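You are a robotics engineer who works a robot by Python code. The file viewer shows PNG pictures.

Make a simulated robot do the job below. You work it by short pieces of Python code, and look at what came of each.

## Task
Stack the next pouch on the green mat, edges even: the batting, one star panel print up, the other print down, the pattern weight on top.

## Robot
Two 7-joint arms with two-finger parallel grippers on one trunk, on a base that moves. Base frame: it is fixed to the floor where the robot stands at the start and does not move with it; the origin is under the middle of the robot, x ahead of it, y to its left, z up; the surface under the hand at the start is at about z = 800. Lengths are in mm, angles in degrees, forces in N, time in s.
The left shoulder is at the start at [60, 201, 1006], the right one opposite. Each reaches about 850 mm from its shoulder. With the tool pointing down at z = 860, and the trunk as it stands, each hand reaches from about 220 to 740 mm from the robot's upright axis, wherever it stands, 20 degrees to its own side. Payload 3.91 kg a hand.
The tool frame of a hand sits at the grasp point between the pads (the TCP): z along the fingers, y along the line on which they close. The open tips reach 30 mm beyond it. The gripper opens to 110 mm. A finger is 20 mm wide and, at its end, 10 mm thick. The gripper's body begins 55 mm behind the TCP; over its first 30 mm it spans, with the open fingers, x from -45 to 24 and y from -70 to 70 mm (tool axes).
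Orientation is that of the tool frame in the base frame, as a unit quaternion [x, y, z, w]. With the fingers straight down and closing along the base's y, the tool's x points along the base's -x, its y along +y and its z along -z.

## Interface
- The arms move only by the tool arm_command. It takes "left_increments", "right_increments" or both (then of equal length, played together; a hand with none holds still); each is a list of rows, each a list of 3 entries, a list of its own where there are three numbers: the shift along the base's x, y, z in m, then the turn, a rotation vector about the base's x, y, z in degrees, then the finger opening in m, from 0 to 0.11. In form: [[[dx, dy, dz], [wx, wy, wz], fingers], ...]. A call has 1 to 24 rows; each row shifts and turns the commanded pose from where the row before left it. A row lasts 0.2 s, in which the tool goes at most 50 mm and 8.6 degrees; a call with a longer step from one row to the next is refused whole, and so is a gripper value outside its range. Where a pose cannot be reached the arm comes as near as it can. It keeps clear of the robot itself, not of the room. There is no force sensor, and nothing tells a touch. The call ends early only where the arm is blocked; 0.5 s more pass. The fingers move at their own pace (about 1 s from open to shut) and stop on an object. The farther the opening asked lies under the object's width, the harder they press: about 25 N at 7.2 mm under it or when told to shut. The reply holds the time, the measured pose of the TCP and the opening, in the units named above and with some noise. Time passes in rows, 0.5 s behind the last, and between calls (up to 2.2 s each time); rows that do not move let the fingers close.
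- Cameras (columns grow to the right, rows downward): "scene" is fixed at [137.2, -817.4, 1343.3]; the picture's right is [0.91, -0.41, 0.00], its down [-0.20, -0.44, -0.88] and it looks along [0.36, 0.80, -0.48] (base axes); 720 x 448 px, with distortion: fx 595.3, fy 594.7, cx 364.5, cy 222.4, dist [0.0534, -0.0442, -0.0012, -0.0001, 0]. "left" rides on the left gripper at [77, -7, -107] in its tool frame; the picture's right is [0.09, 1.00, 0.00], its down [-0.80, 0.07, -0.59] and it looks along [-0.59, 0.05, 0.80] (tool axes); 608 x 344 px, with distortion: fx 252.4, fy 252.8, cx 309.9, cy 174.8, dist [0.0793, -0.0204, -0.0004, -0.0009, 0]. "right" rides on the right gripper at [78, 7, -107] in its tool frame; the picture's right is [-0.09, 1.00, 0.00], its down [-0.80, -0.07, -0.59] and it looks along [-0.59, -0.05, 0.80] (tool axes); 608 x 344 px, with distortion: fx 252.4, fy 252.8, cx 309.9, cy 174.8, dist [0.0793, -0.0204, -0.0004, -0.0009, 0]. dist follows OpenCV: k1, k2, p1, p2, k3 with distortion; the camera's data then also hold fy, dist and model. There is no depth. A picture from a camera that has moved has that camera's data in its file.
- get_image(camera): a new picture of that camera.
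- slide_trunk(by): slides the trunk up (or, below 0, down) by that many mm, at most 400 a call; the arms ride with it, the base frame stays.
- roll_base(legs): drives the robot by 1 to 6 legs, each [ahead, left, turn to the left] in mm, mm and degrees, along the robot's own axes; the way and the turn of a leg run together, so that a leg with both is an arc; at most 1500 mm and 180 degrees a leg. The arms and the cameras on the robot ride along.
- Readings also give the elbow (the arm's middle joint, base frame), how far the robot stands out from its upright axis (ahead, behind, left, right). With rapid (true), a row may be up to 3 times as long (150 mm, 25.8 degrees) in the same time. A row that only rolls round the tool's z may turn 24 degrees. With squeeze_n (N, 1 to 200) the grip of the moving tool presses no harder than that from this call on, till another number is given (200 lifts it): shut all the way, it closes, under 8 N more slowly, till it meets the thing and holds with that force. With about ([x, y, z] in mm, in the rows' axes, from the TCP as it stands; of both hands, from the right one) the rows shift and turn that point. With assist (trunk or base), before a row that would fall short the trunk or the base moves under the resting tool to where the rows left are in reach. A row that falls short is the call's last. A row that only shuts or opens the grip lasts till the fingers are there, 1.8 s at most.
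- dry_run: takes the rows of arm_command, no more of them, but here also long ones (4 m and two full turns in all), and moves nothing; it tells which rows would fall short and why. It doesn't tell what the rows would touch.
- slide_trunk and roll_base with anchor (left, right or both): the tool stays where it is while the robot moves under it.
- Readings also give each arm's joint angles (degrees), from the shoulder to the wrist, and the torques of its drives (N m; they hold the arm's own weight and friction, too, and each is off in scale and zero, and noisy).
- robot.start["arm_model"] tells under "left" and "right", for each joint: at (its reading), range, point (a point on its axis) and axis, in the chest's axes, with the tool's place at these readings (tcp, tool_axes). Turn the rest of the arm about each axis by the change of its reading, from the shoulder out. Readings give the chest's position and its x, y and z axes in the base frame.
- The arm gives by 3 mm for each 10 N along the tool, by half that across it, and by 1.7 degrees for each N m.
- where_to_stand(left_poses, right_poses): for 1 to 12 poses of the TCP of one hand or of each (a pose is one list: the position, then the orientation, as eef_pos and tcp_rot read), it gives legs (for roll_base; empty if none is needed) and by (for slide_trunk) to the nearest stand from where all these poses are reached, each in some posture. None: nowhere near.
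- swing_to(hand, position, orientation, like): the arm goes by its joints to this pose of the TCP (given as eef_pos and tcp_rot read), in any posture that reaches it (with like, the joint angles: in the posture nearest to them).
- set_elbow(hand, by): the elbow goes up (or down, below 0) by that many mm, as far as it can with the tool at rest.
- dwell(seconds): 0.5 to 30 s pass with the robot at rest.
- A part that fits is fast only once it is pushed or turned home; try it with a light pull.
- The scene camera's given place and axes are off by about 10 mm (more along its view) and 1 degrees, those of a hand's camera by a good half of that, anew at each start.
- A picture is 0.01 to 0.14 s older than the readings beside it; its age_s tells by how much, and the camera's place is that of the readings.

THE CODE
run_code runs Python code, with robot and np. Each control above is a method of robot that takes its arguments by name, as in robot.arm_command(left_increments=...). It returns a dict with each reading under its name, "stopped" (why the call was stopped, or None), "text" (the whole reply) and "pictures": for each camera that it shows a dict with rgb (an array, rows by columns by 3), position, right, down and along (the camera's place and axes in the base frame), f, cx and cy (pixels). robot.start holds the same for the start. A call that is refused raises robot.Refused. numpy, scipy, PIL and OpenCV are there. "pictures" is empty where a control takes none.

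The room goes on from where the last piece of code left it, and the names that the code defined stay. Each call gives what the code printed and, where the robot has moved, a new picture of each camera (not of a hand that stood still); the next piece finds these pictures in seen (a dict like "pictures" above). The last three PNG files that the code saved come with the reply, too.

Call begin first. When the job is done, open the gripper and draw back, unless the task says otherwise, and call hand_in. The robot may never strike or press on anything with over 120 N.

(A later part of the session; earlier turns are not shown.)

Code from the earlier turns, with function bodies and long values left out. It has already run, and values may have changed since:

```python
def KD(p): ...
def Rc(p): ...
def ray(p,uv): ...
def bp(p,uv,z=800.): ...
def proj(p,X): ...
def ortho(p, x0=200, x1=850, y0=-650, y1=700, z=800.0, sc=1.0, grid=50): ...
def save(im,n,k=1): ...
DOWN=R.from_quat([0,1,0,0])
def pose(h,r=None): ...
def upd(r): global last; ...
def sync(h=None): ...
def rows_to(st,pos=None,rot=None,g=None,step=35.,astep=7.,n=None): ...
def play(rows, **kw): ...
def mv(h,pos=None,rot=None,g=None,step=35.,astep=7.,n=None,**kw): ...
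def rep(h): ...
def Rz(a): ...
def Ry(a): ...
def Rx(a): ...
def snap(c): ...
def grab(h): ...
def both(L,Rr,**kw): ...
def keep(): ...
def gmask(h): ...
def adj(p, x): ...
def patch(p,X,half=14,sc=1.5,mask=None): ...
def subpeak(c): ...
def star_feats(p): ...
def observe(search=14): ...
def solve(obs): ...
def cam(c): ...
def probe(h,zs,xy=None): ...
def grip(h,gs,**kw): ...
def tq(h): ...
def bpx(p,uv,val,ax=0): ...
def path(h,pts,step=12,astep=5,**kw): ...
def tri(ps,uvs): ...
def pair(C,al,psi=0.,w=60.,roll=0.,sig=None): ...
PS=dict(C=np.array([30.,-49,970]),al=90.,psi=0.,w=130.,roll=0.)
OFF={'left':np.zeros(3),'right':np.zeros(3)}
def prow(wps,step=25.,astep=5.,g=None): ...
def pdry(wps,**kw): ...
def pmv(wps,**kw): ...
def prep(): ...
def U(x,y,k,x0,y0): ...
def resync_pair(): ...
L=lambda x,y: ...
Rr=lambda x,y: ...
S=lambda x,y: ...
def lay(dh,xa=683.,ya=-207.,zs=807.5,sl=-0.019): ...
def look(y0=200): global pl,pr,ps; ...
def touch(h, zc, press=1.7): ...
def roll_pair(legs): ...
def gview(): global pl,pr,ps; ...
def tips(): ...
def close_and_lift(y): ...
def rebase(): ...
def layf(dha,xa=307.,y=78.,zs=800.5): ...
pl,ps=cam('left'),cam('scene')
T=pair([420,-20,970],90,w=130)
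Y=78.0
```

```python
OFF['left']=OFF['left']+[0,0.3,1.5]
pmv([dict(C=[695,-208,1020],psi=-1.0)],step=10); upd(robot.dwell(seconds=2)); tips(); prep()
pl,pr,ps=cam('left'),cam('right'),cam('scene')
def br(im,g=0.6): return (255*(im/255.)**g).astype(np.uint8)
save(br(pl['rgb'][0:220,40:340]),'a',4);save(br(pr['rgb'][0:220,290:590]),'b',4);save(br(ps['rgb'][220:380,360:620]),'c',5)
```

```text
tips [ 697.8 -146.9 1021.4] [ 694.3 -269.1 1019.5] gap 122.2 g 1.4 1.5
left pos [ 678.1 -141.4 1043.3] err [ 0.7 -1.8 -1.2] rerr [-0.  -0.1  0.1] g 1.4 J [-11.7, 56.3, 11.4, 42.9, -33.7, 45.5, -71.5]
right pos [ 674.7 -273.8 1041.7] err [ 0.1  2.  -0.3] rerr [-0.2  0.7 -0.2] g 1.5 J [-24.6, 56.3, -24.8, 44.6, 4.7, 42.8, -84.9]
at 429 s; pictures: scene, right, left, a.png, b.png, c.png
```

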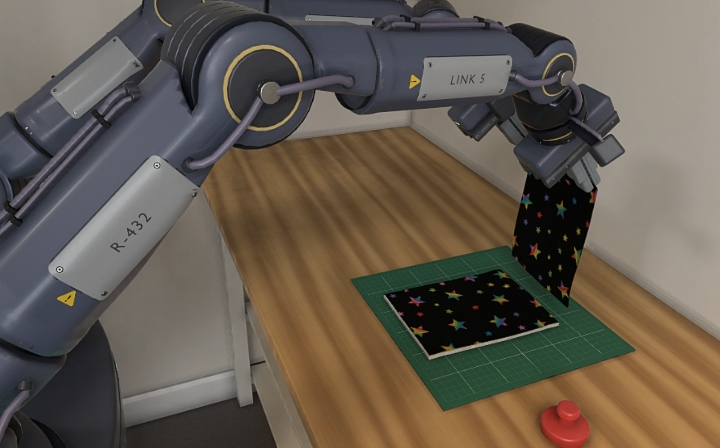

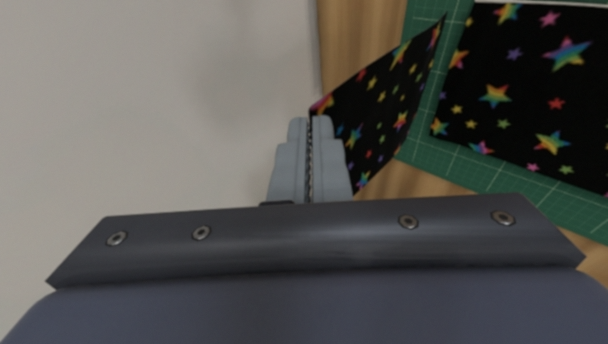

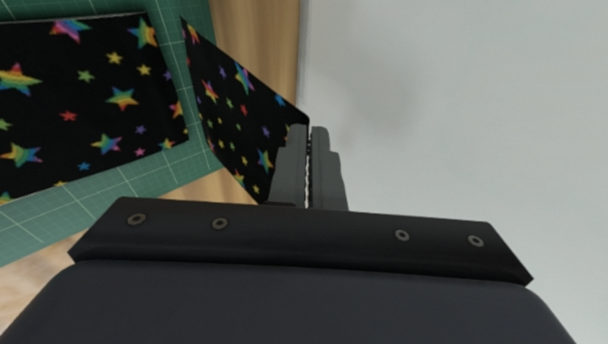

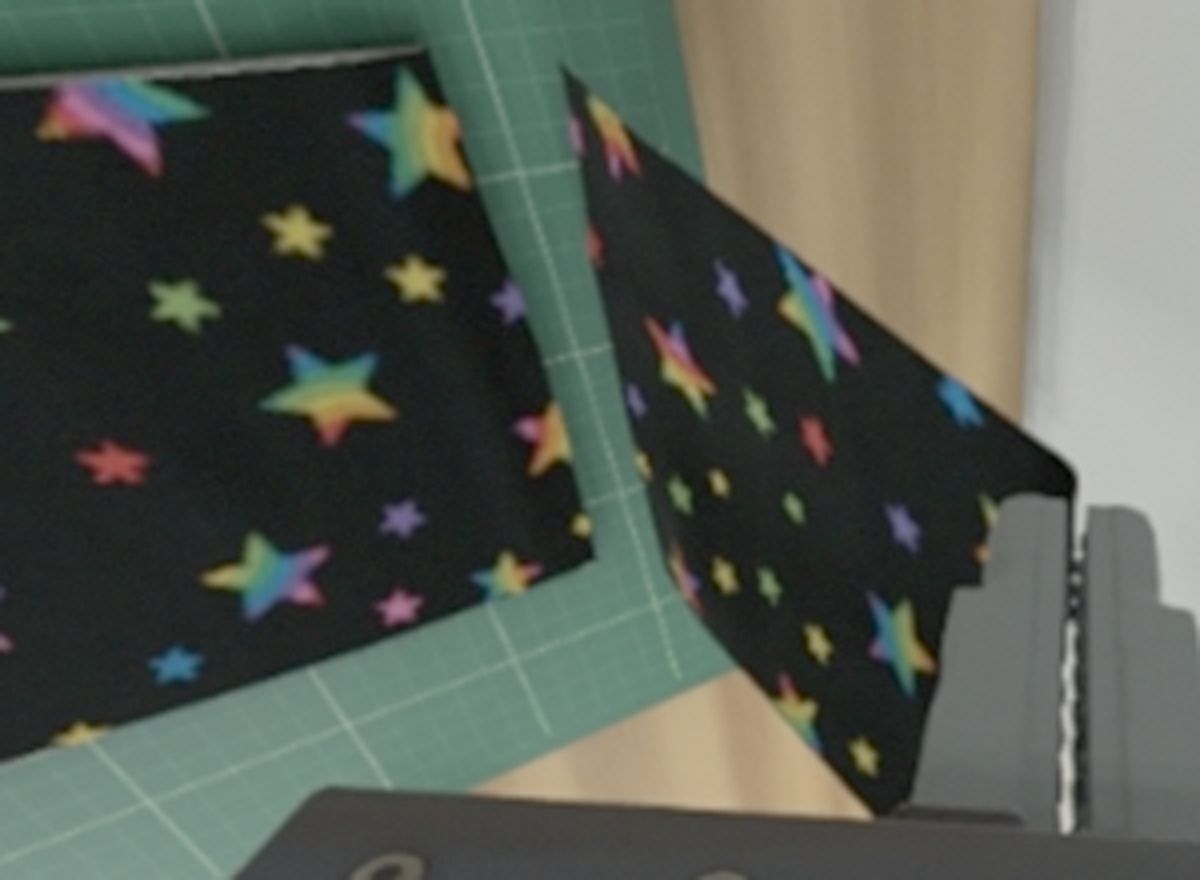

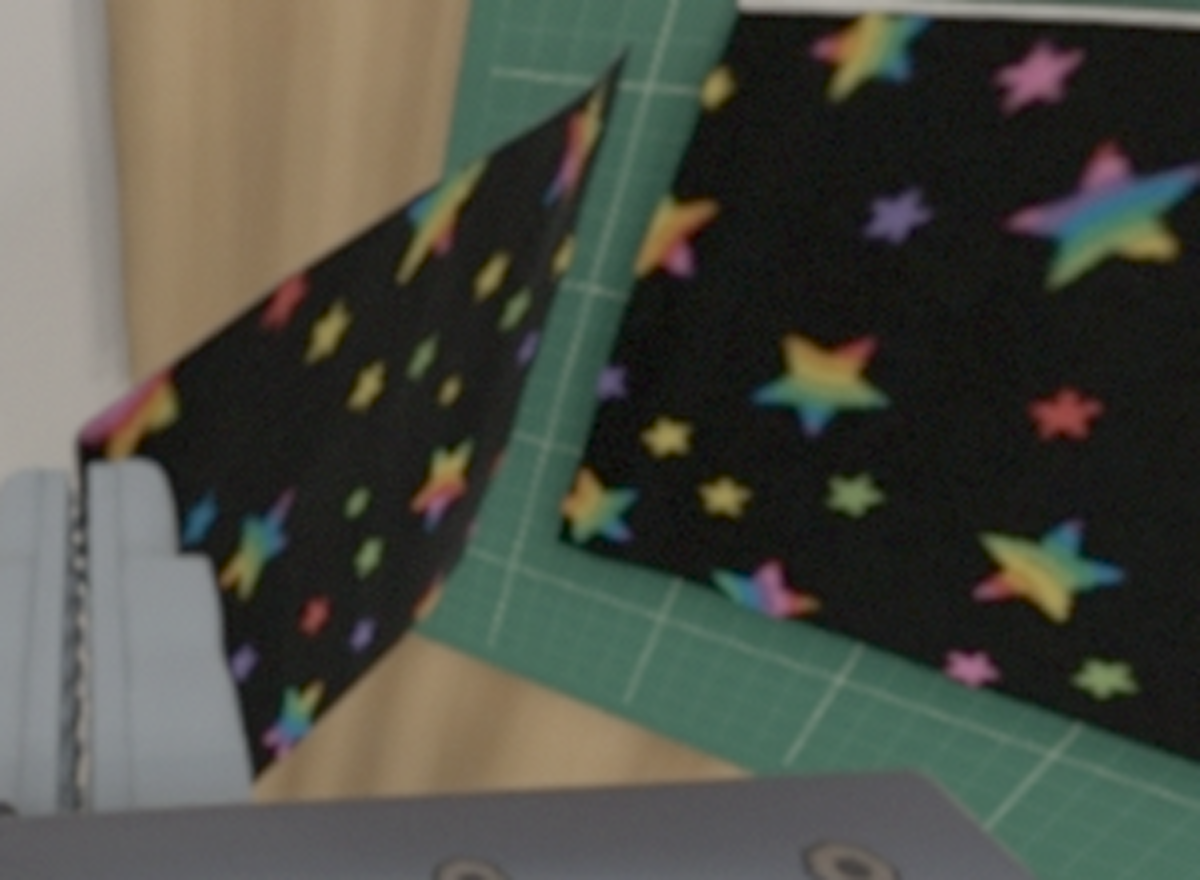

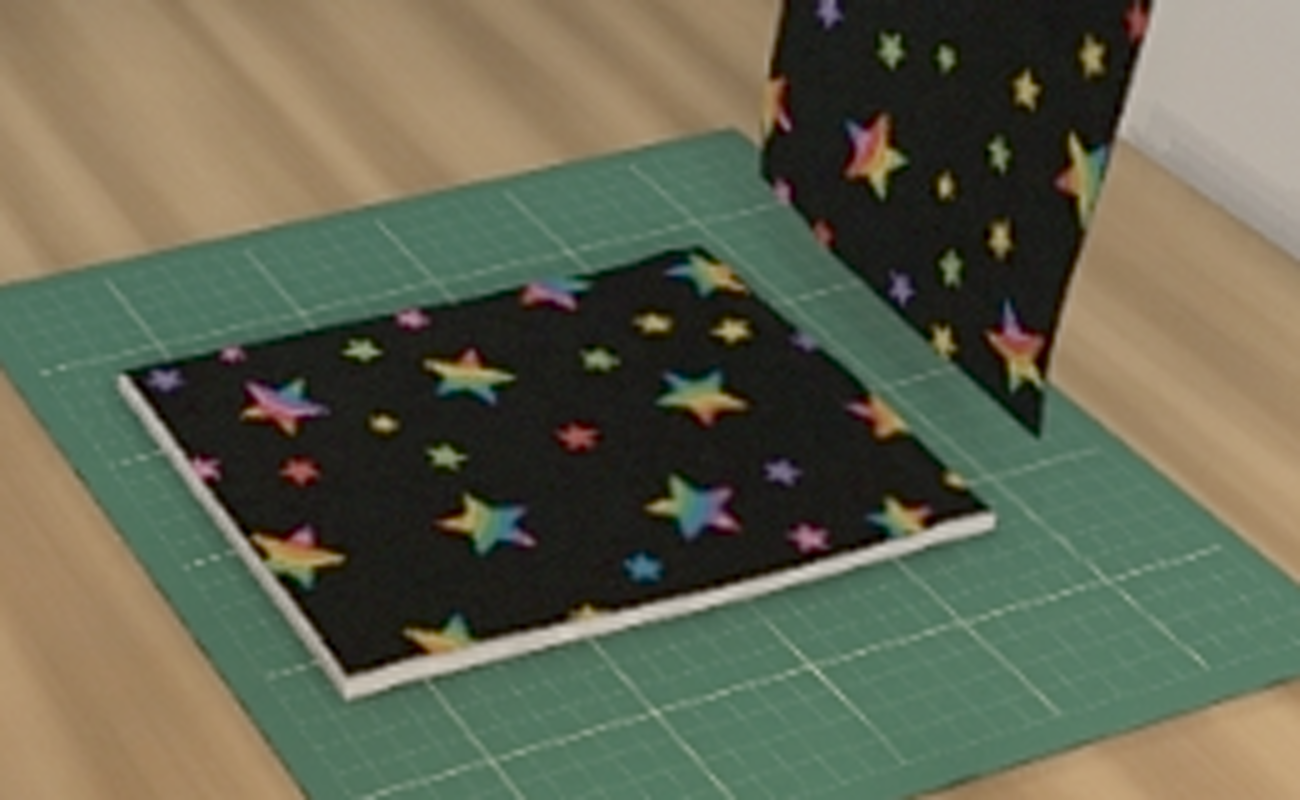

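```python
print('panel L',tri([pl,ps],[L(562,62),S(761,174)]))
print('panel R',tri([pr,ps],[Rr(628,46),S(1039,439)]))
print('A farL',tri([pl,ps],[L(426,51),S(699,246)]))
print('A farR',tri([pr,ps],[Rr(738,11),S(989,512)]))
print('A farR',tri([pl,ps],[L(594,559),S(989,512)]),'farL',tri([pr,ps],[Rr(559,543),S(699,246)]))
print(bp(ps,[S(699,246),S(989,512),S(124,372),S(347,677)],808).round(1))
```

```text
panel L (array([ 705.6, -131.7,  830.5]), [0.3, 0.3])
panel R (array([ 696.4, -278.8,  827.5]), [0.0, 0.0])
A farL (array([ 683.8, -133.5,  808.7]), [0.5, 0.5])
A farR (array([ 681.6, -280.8,  806.9]), [0.1, 0.1])
A farR (array([ 681.3, -281. ,  807.2]), [0.0, 0.0]) farL (array([ 682.6, -133.7,  809.3]), [0.4, 0.4])
[[ 683.9 -132.7  808. ]
 [ 680.5 -281.8  808. ]
 [ 477.4 -128.8  808. ]
 [ 474.2 -276.7  808. ]]
at 429 s; pictures: none, as the robot has not moved
```

```python
OFF['left']=OFF['left']+[0,0,-2.3]
pmv([dict(C=[679,-206.5,1006],psi=0.9)],step=4); upd(robot.dwell(seconds=2)); tips()
pl,pr,ps=cam('left'),cam('right'),cam('scene')
save(br(pl['rgb'][0:220,40:340]),'a',4);save(br(pr['rgb'][0:220,290:590]),'b',4);save(br(ps['rgb'][220:380,360:620]),'c',5)
```

```text
tips [ 680.3 -145.5 1003.9] [ 680.2 -268.8 1005.5] gap 123.3 g 1.4 1.5
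at 433 s; pictures: scene, right, left, a.png, b.png, c.png
```

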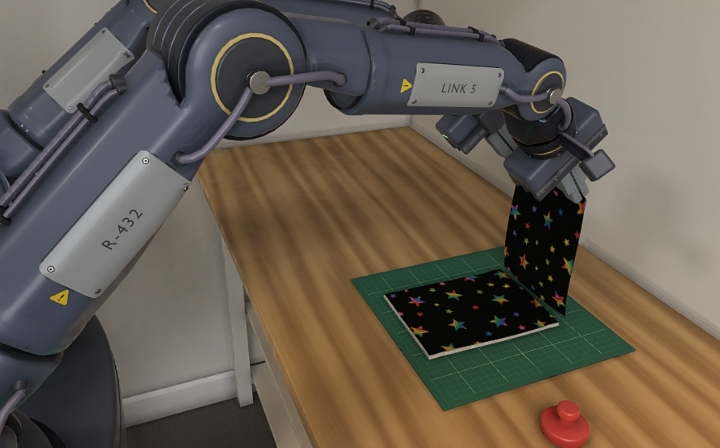

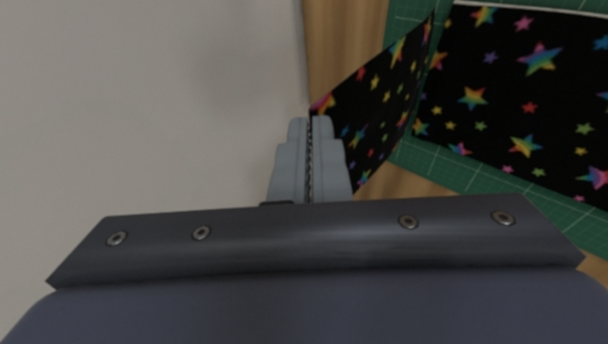

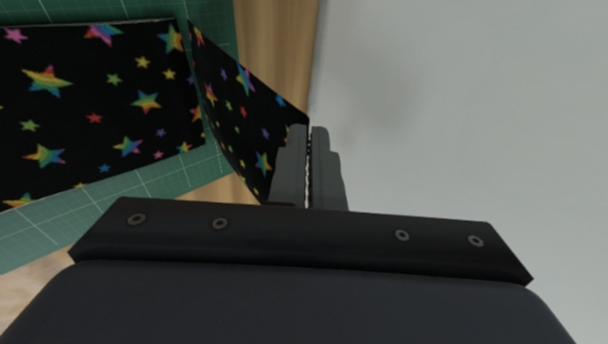

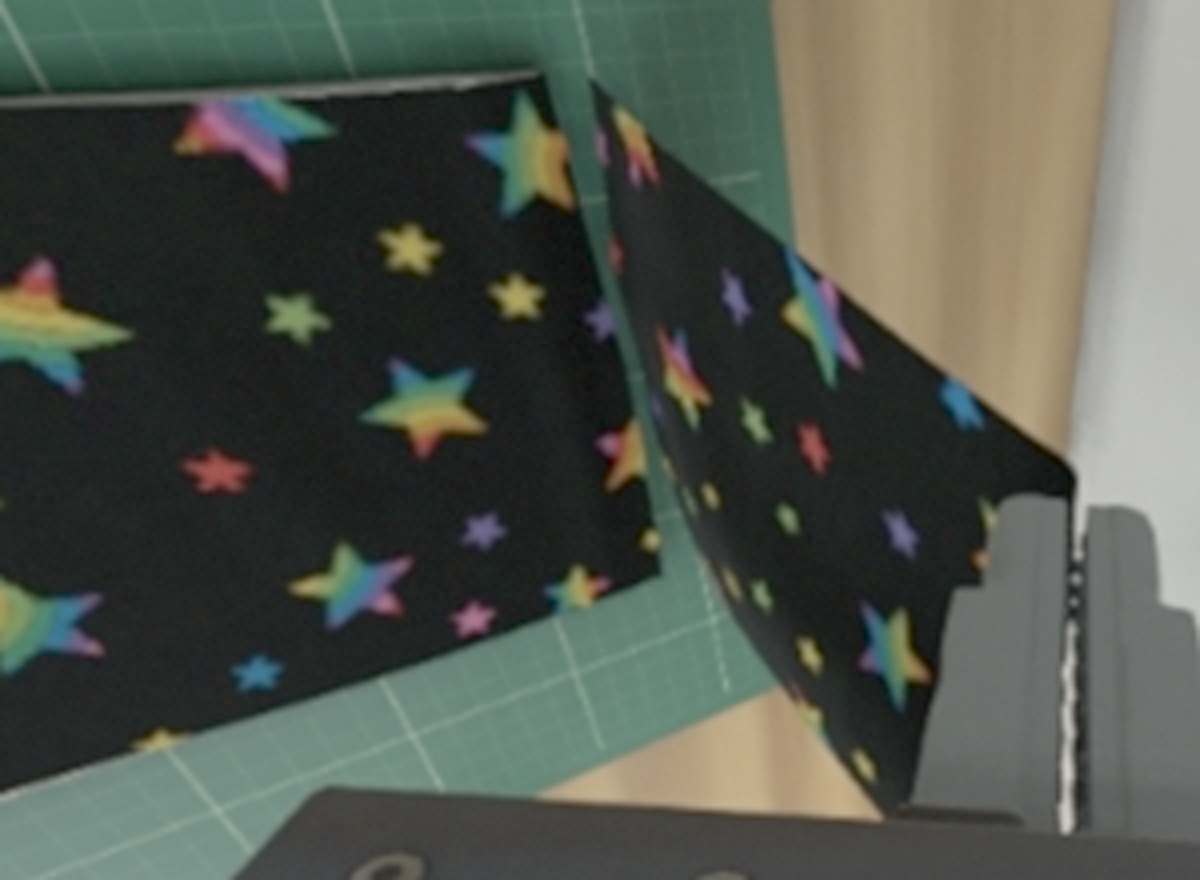

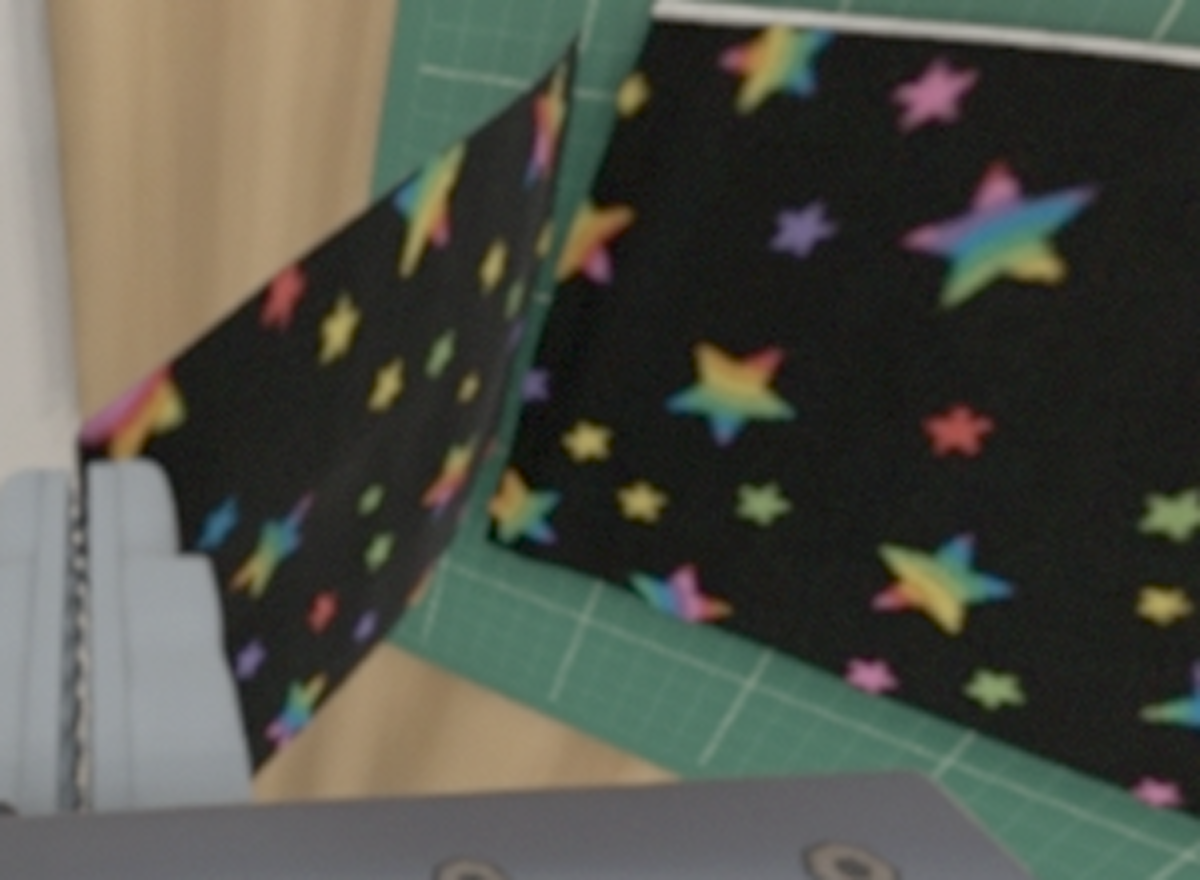

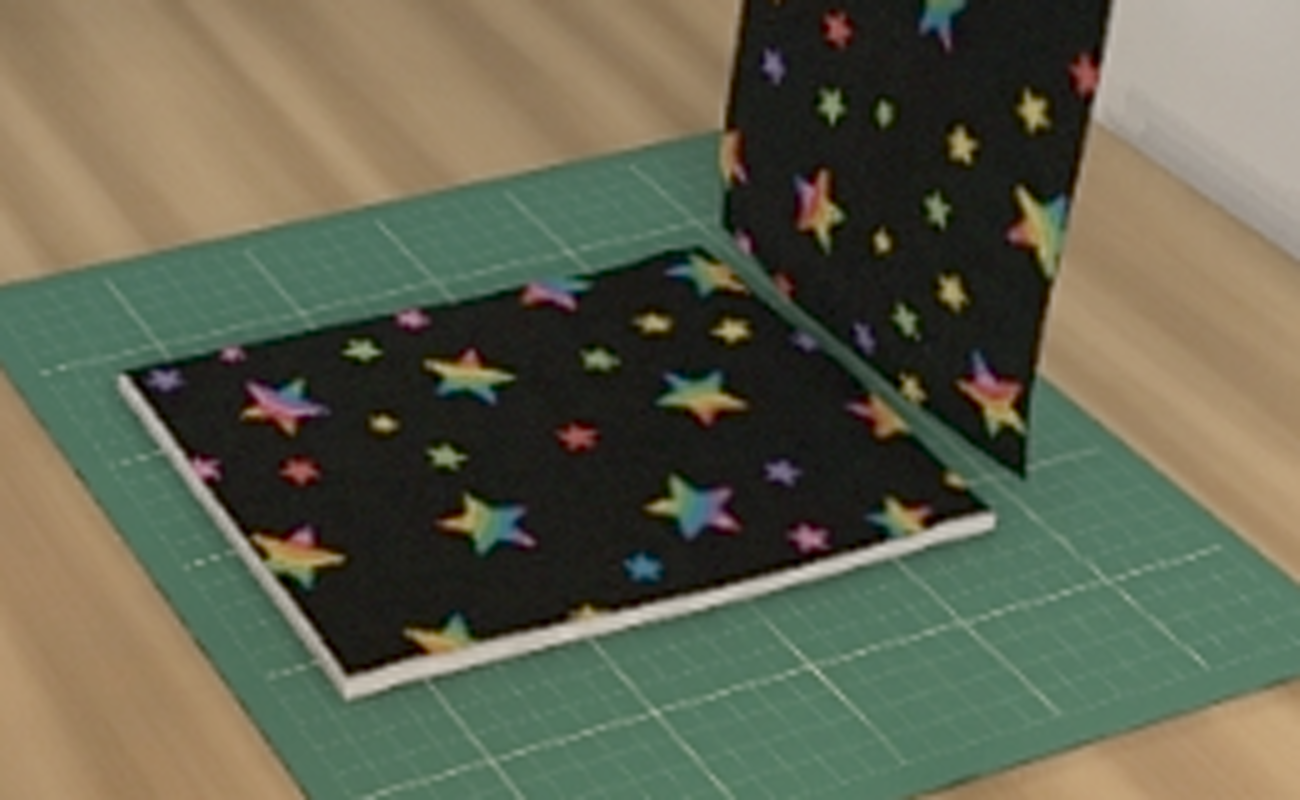

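```python
print('panel L',tri([pl,ps],[L(591,76),S(723,225)]))
print('panel R',tri([pr,ps],[Rr(579,33),S(1027,481)]))
print('A farL',tri([pl,ps],[L(543,76),S(699,246)]))
print('A farR',tri([pr,ps],[Rr(652,18),S(989,512)]))
```

```text
panel L (array([ 692.8, -132.7,  814.3]), [0.5, 0.5])
panel R (array([ 695.6, -277.2,  811.9]), [1.1, 1.1])
A farL (array([ 683.8, -133.6,  808.8]), [0.6, 0.6])
A farR (array([ 682.2, -279.4,  805.9]), [0.6, 0.6])
at 433 s; pictures: none, as the robot has not moved
```

```python
OFF['left']=OFF['left']+[0,0.3,0.6]
pmv([dict(C=[674,-208.5,1005],psi=-0.4)],step=3); upd(robot.dwell(seconds=1.5)); tips()
def lay2(dh): return [dict(C=[683-d,-208.5+0.019*max(d,0),809+h]) for d,h in dh]
W=lay2([(10,192),(18,187),(32,178),(55,162),(80,142)]); W[-1]['psi']=-1.0
pmv(W,step=4); tips(); look()
save(np.hstack([br(ortho(p,560,720,-320,-90,z=809,sc=3)) for p in(pl,pr)]),'b')
```

```text
tips [ 676.2 -146.5 1002.7] [ 674.7 -269.4 1005.6] gap 123.0 g 1.4 1.5
tips [ 605.  -143.3  950.2] [ 601.1 -266.7  950. ] gap 123.5 g 1.4 1.5
at 442 s; pictures: scene, right, left, a.png, c.png, b.png
```

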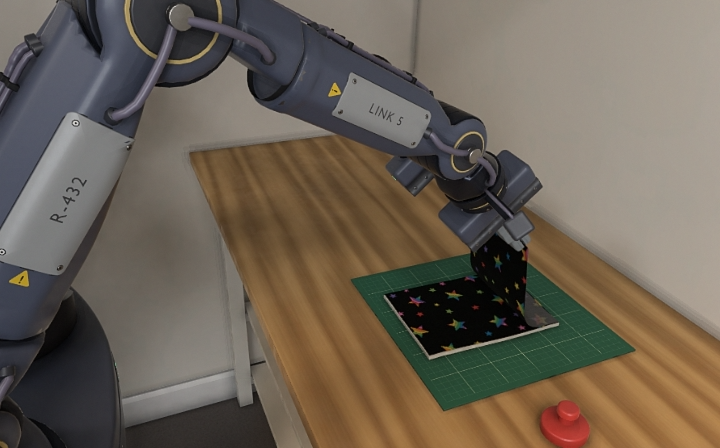

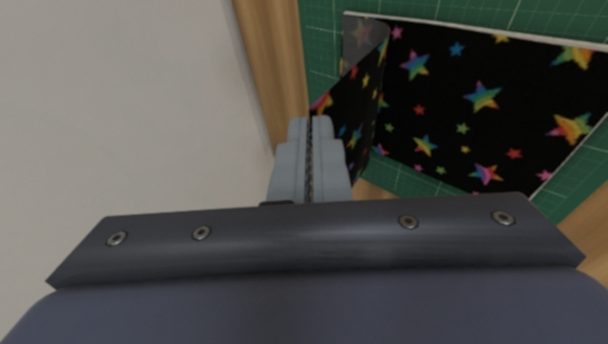

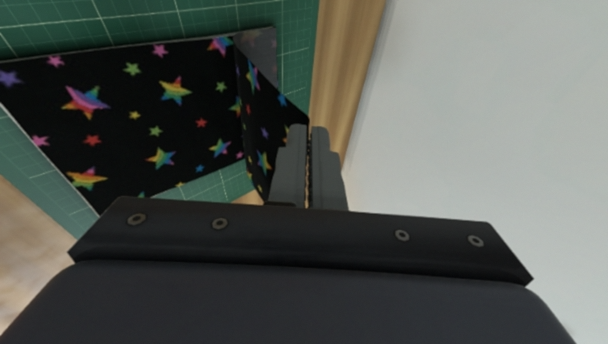

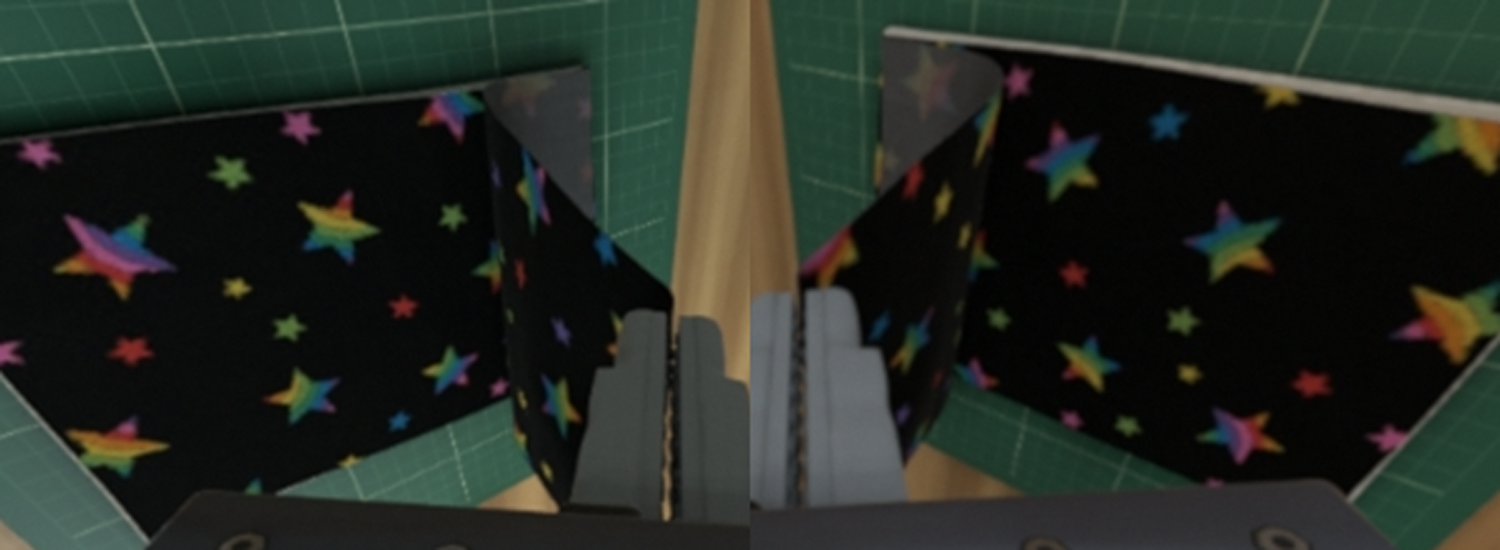

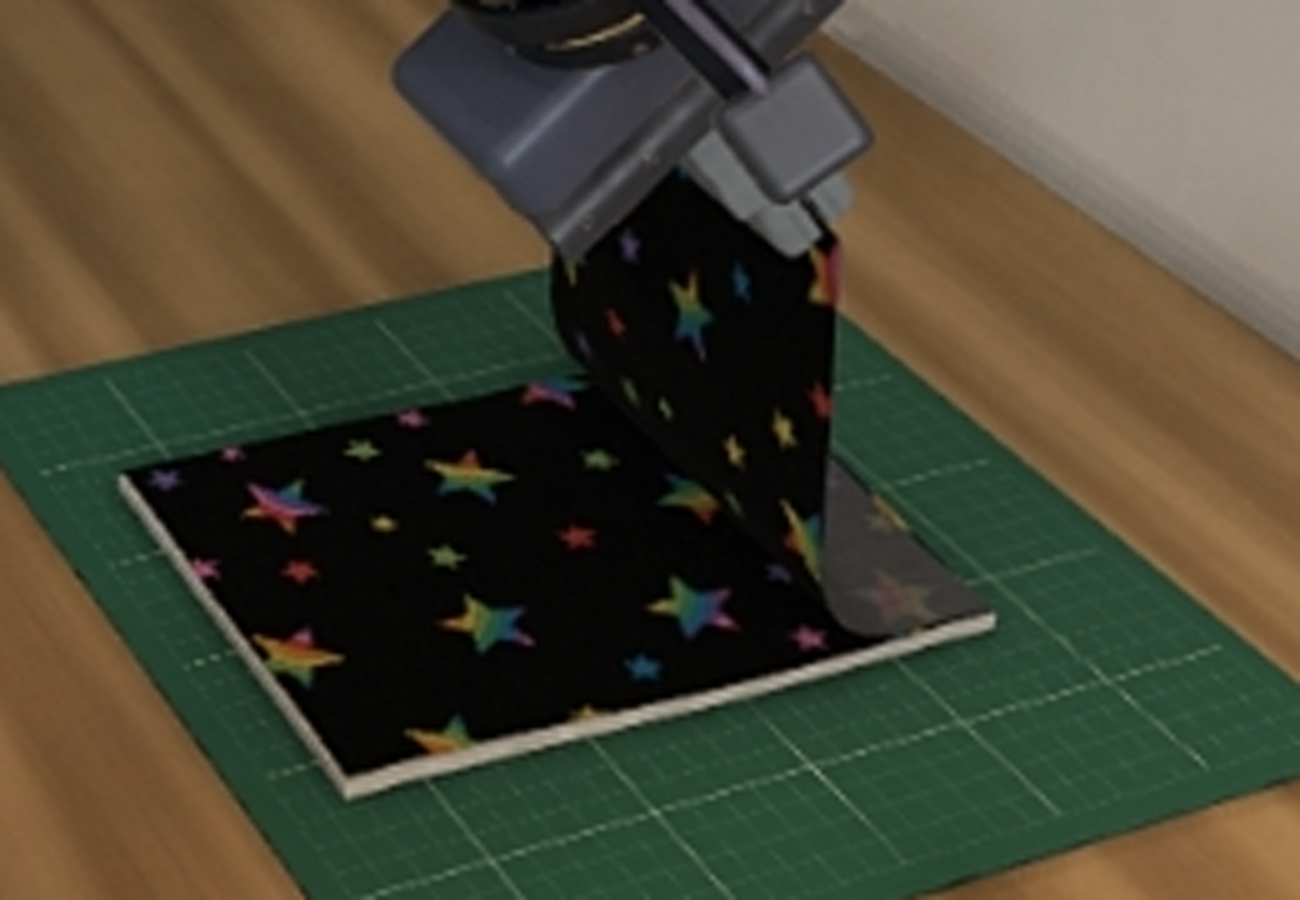

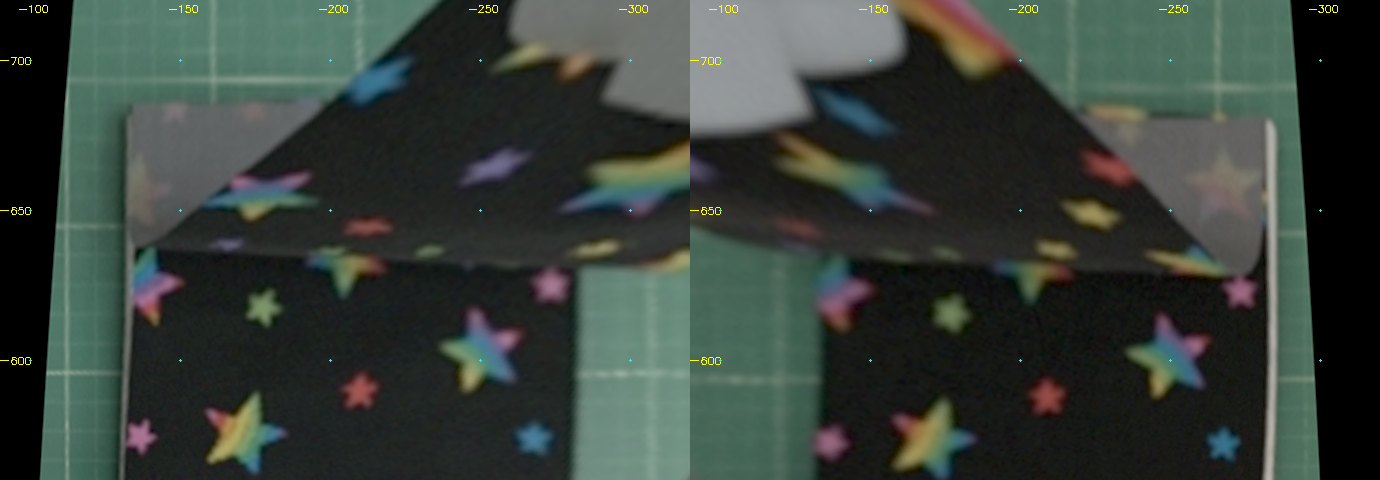

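```python
pmv(lay2([(110,110),(145,69),(170,38),(183,19)]),step=4); tips(); prep(); look()
save(np.hstack([br(ortho(p,450,720,-320,-90,z=809,sc=2.5)) for p in(pl,pr)]),'b')
```

```text
tips [ 502.  -144.5  826.5] [ 497.4 -265.6  828.6] gap 121.2 g 1.4 1.5
left pos [ 482.4 -138.9  848.5] err [-0.  -2.6 -2.3] rerr [ 0.   0.2 -0.2] g 1.4 J [-42.4, 52.9, -38.4, 107.5, -37.3, -13.9, -36.3]
right pos [ 477.8 -270.5  850.8] err [-1.8  2.3  0.8] rerr [ 0.   0.6 -0. ] g 1.5 J [-35.1, 48.1, -27.2, 108.3, 3.6, -10.1, -80.8]
at 451 s; pictures: scene, right, left, a.png, c.png, b.png
```

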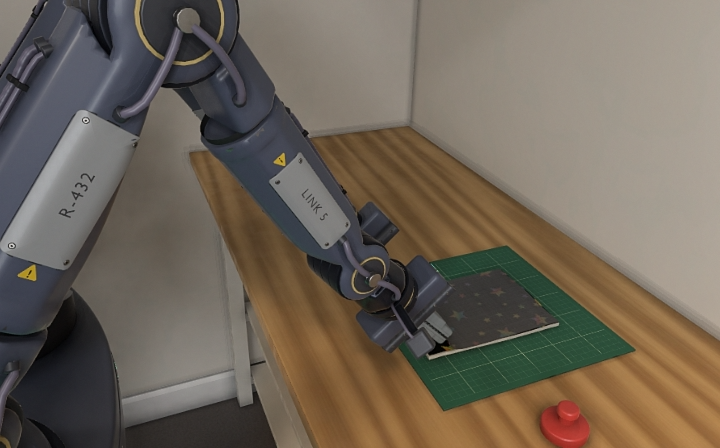

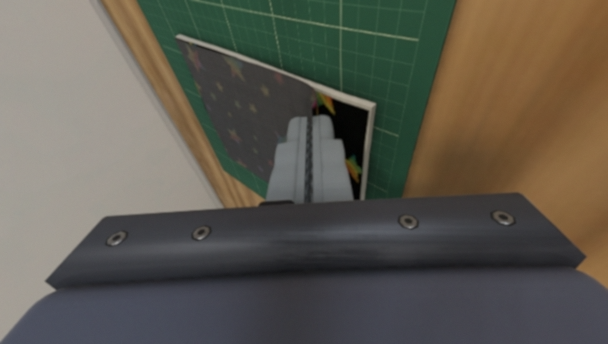

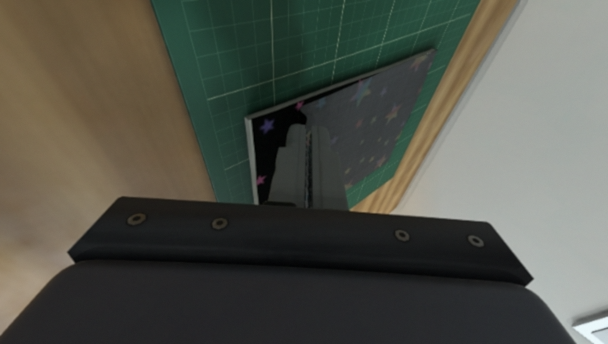

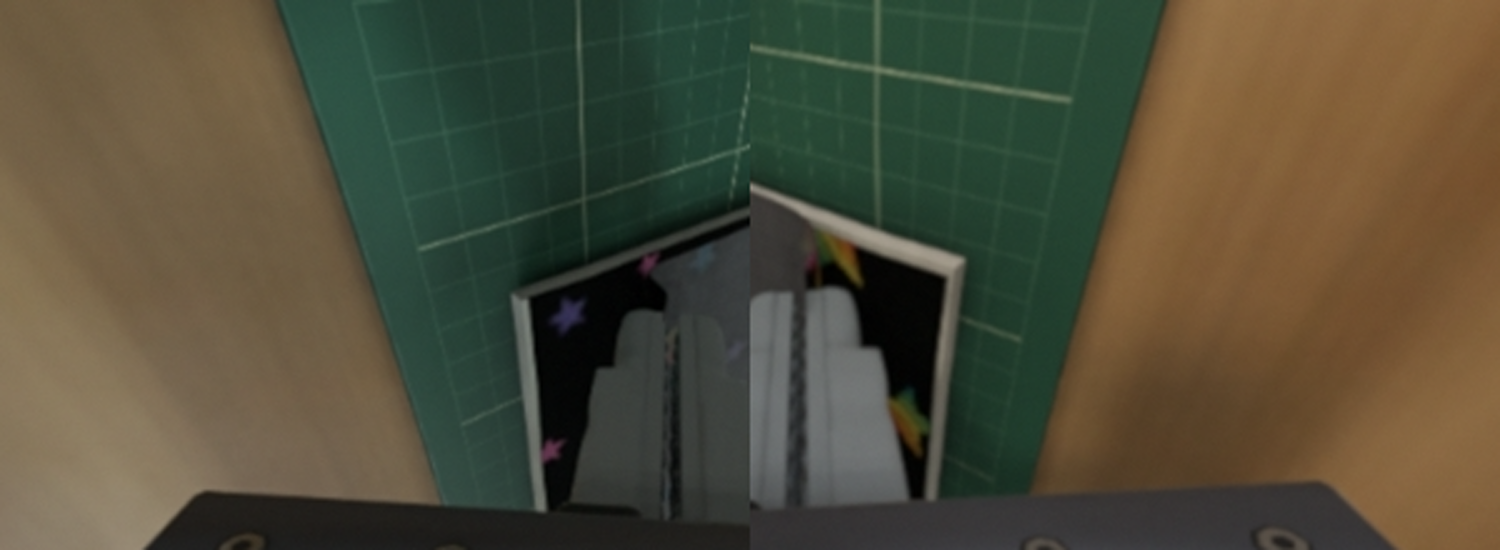

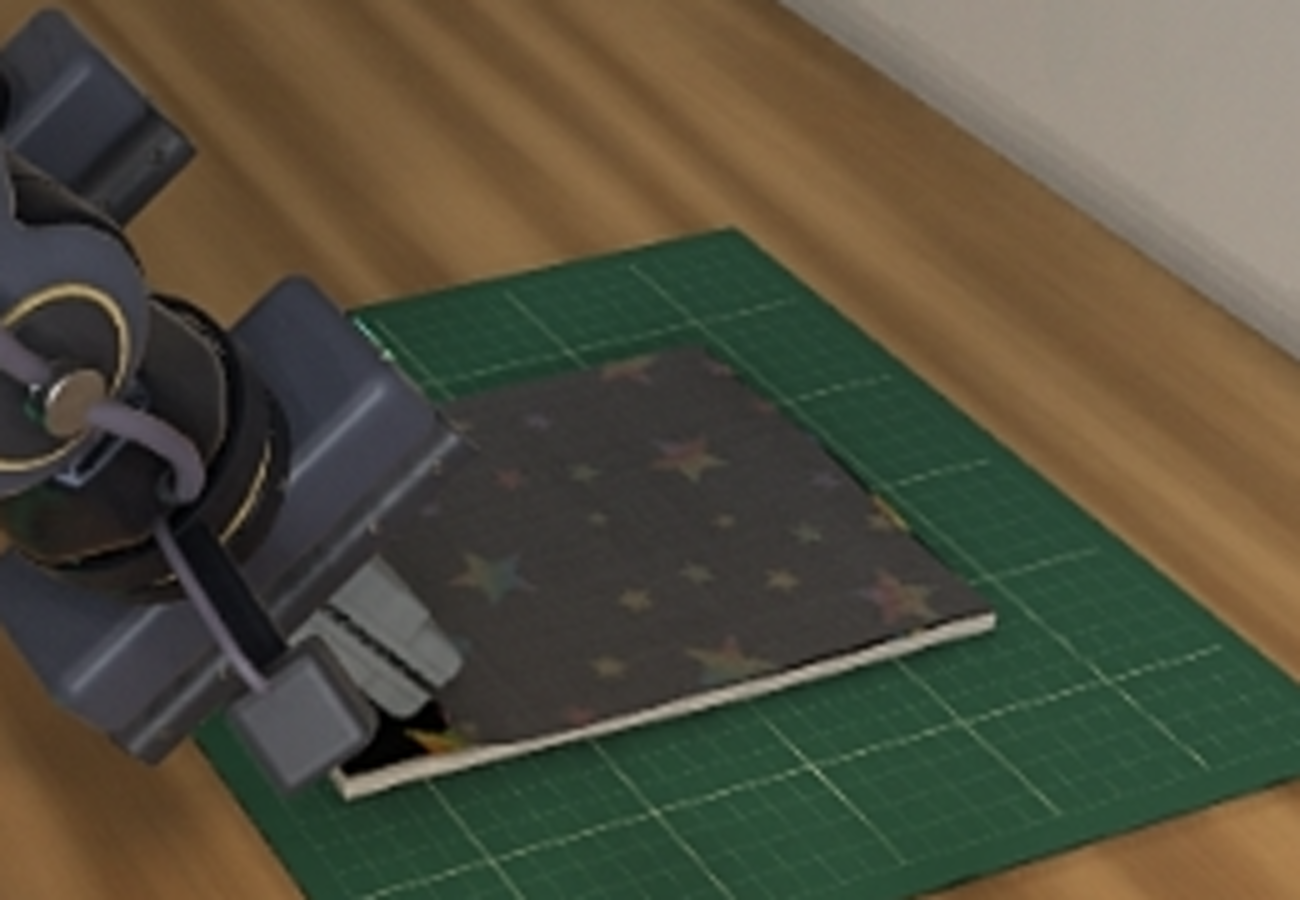

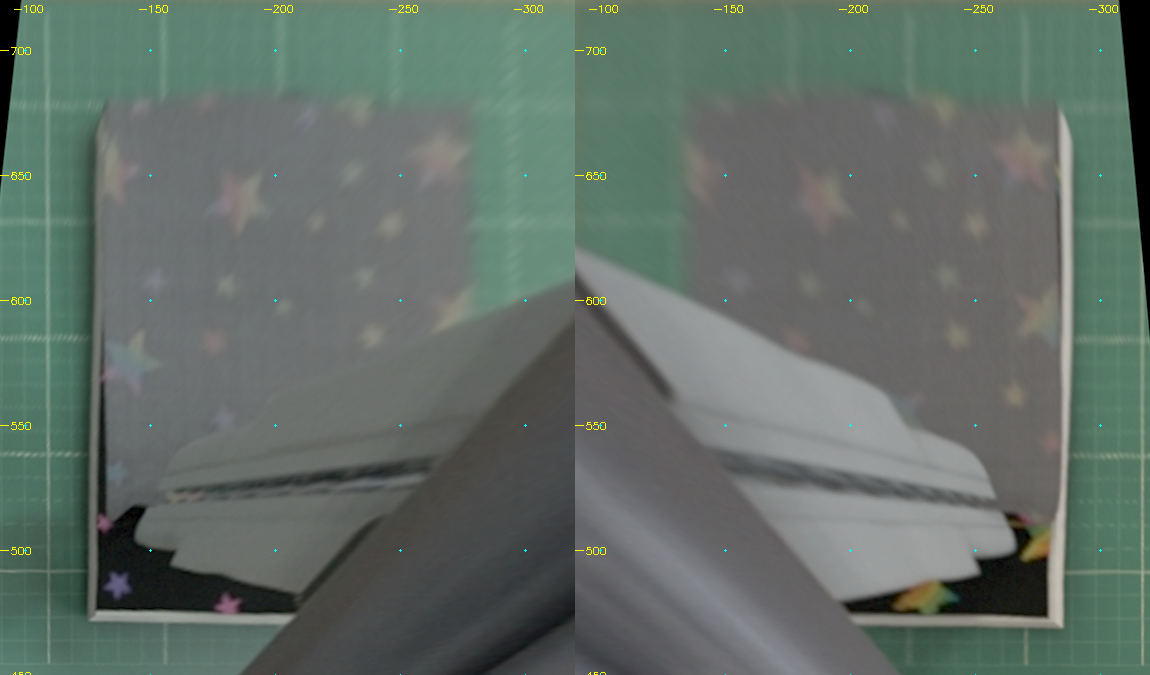

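```python
OFF['left']=OFF['left']+[-1.5,1.5,1.2]
pmv([dict(C=[495,-203.2,823])],step=2); tips(); look()
save(np.hstack([br(ortho(p,450,720,-320,-90,z=809,sc=2.5)) for p in(pl,pr)]),'b')
```

```text
tips [ 494.9 -139.9  824.1] [ 492.7 -264.3  824. ] gap 124.4 g 1.4 1.5
at 452 s; pictures: scene, right, left, a.png, c.png, b.png
```

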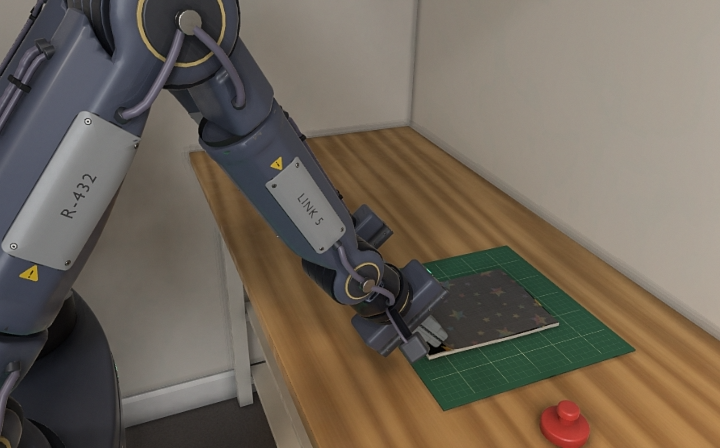

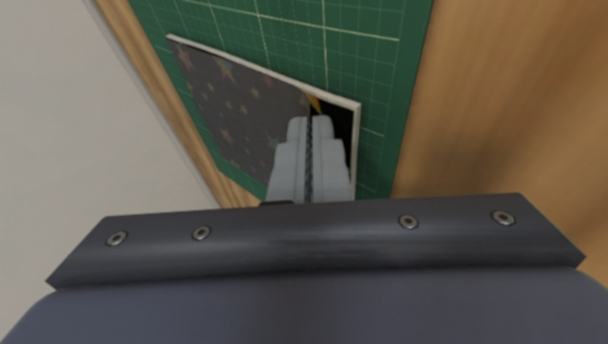

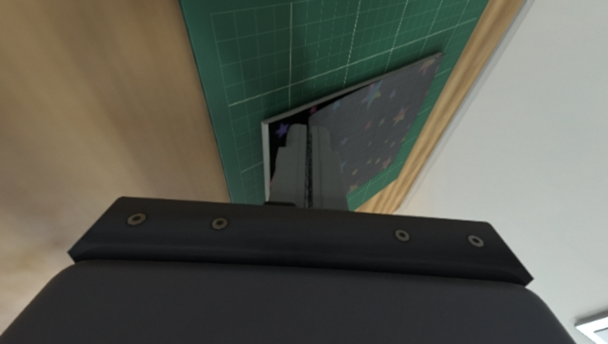

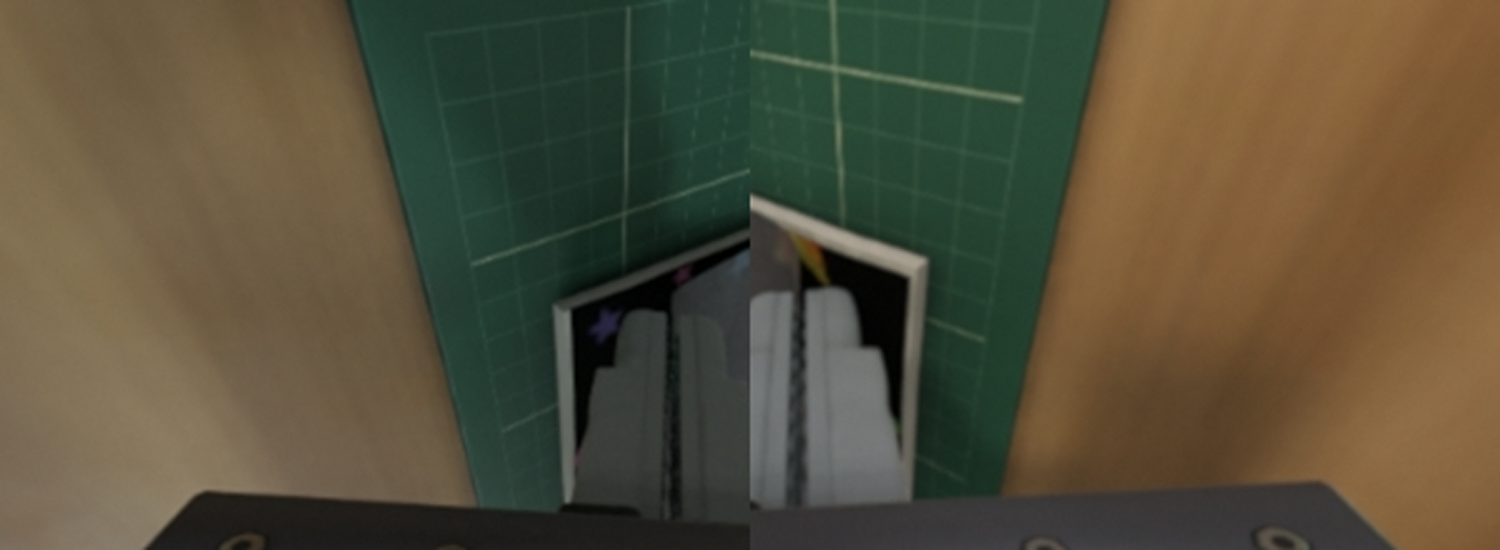

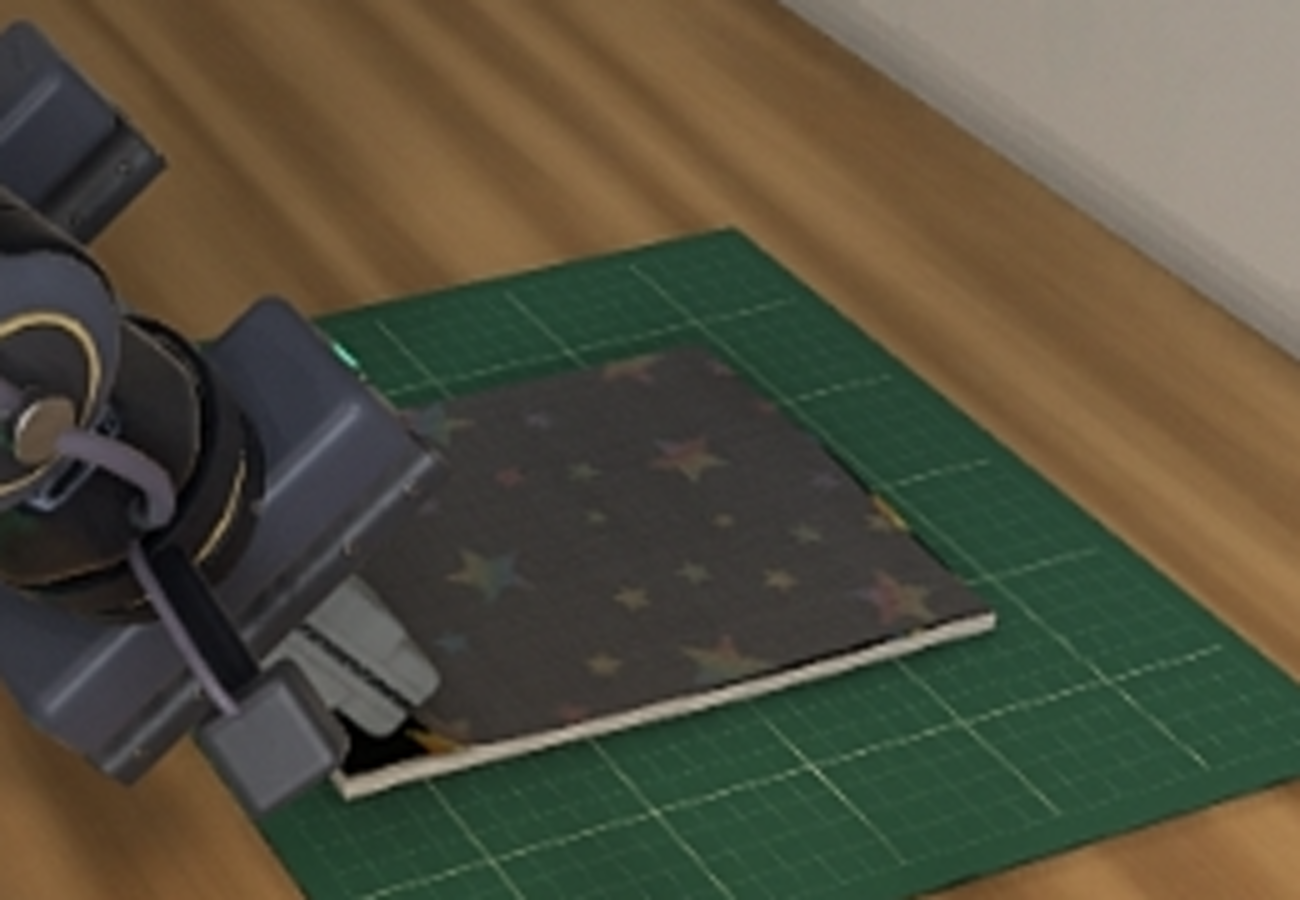

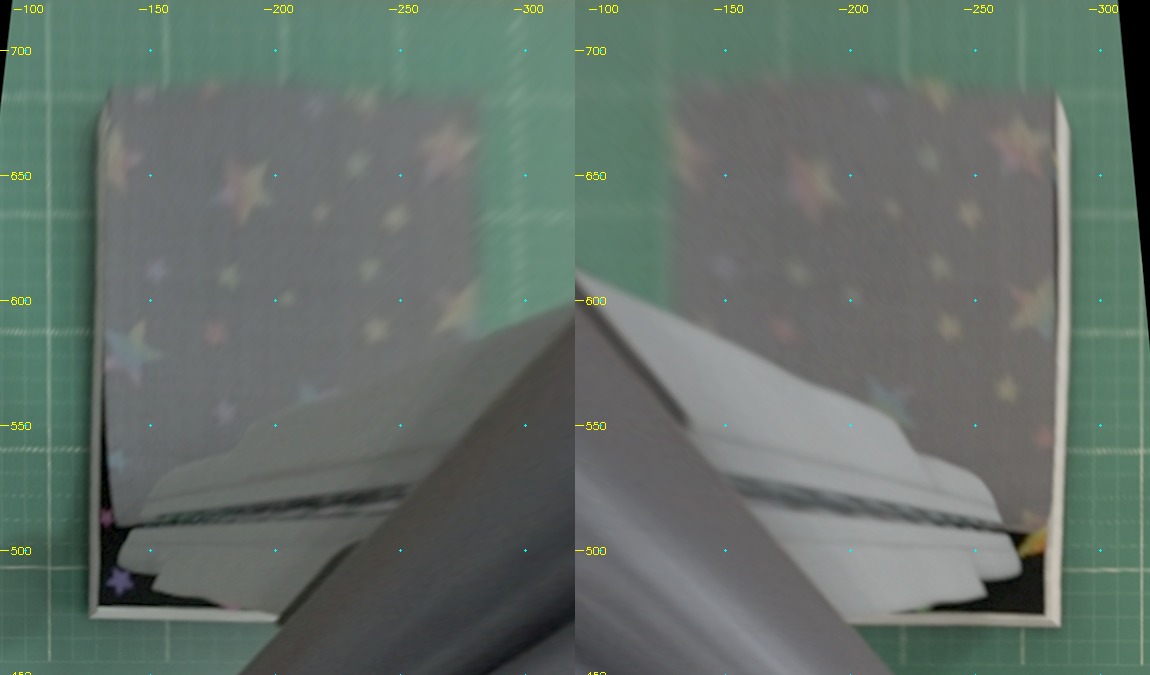

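```python
pmv([dict(C=PS['C']+[0.5,0,0],g=8,n=4)]); tips()
pmv([dict(C=PS['C']+[-12,0,4]),dict(C=PS['C']+[-30,0,12])],step=3); tips()
look(); a2=np.hstack([pl['rgb'][40:220,200:440],pr['rgb'][40:220,180:420]]); save(br(a2),'a',3)
pmv([dict(C=[450,-205,880],al=50)],step=15,g=8)
pmv([dict(C=[450,-205,950],al=75,w=100),dict(C=[480,-205,980],al=90,w=150,psi=0)],g=30); prep()
save(ortho(cam('scene'),440,720,-330,-90,z=809,sc=3),'b')
```

```text
tips [ 495.4 -139.5  824.4] [ 494.  -265.5  823.9] gap 126.0 g 7.2 7.3
tips [ 464.9 -139.2  835. ] [ 463.4 -264.4  836.9] gap 125.2 g 7.2 7.3
left pos [ 479.   -47.8 1009.9] err [-0.5 -1.1 -1.6] rerr [0.  0.4 0. ] g 30.4 J [-5.2, 38.0, 7.2, 66.2, -14.6, 78.6, -75.9]
right pos [ 480.9 -360.7 1011.2] err [0.4 0.8 1.7] rerr [-0.3  0.8 -0.3] g 30.2 J [-27.0, 41.6, -33.8, 65.6, 11.6, 78.9, -91.5]
at 460 s; pictures: scene, right, left, c.png, a.png, b.png
```

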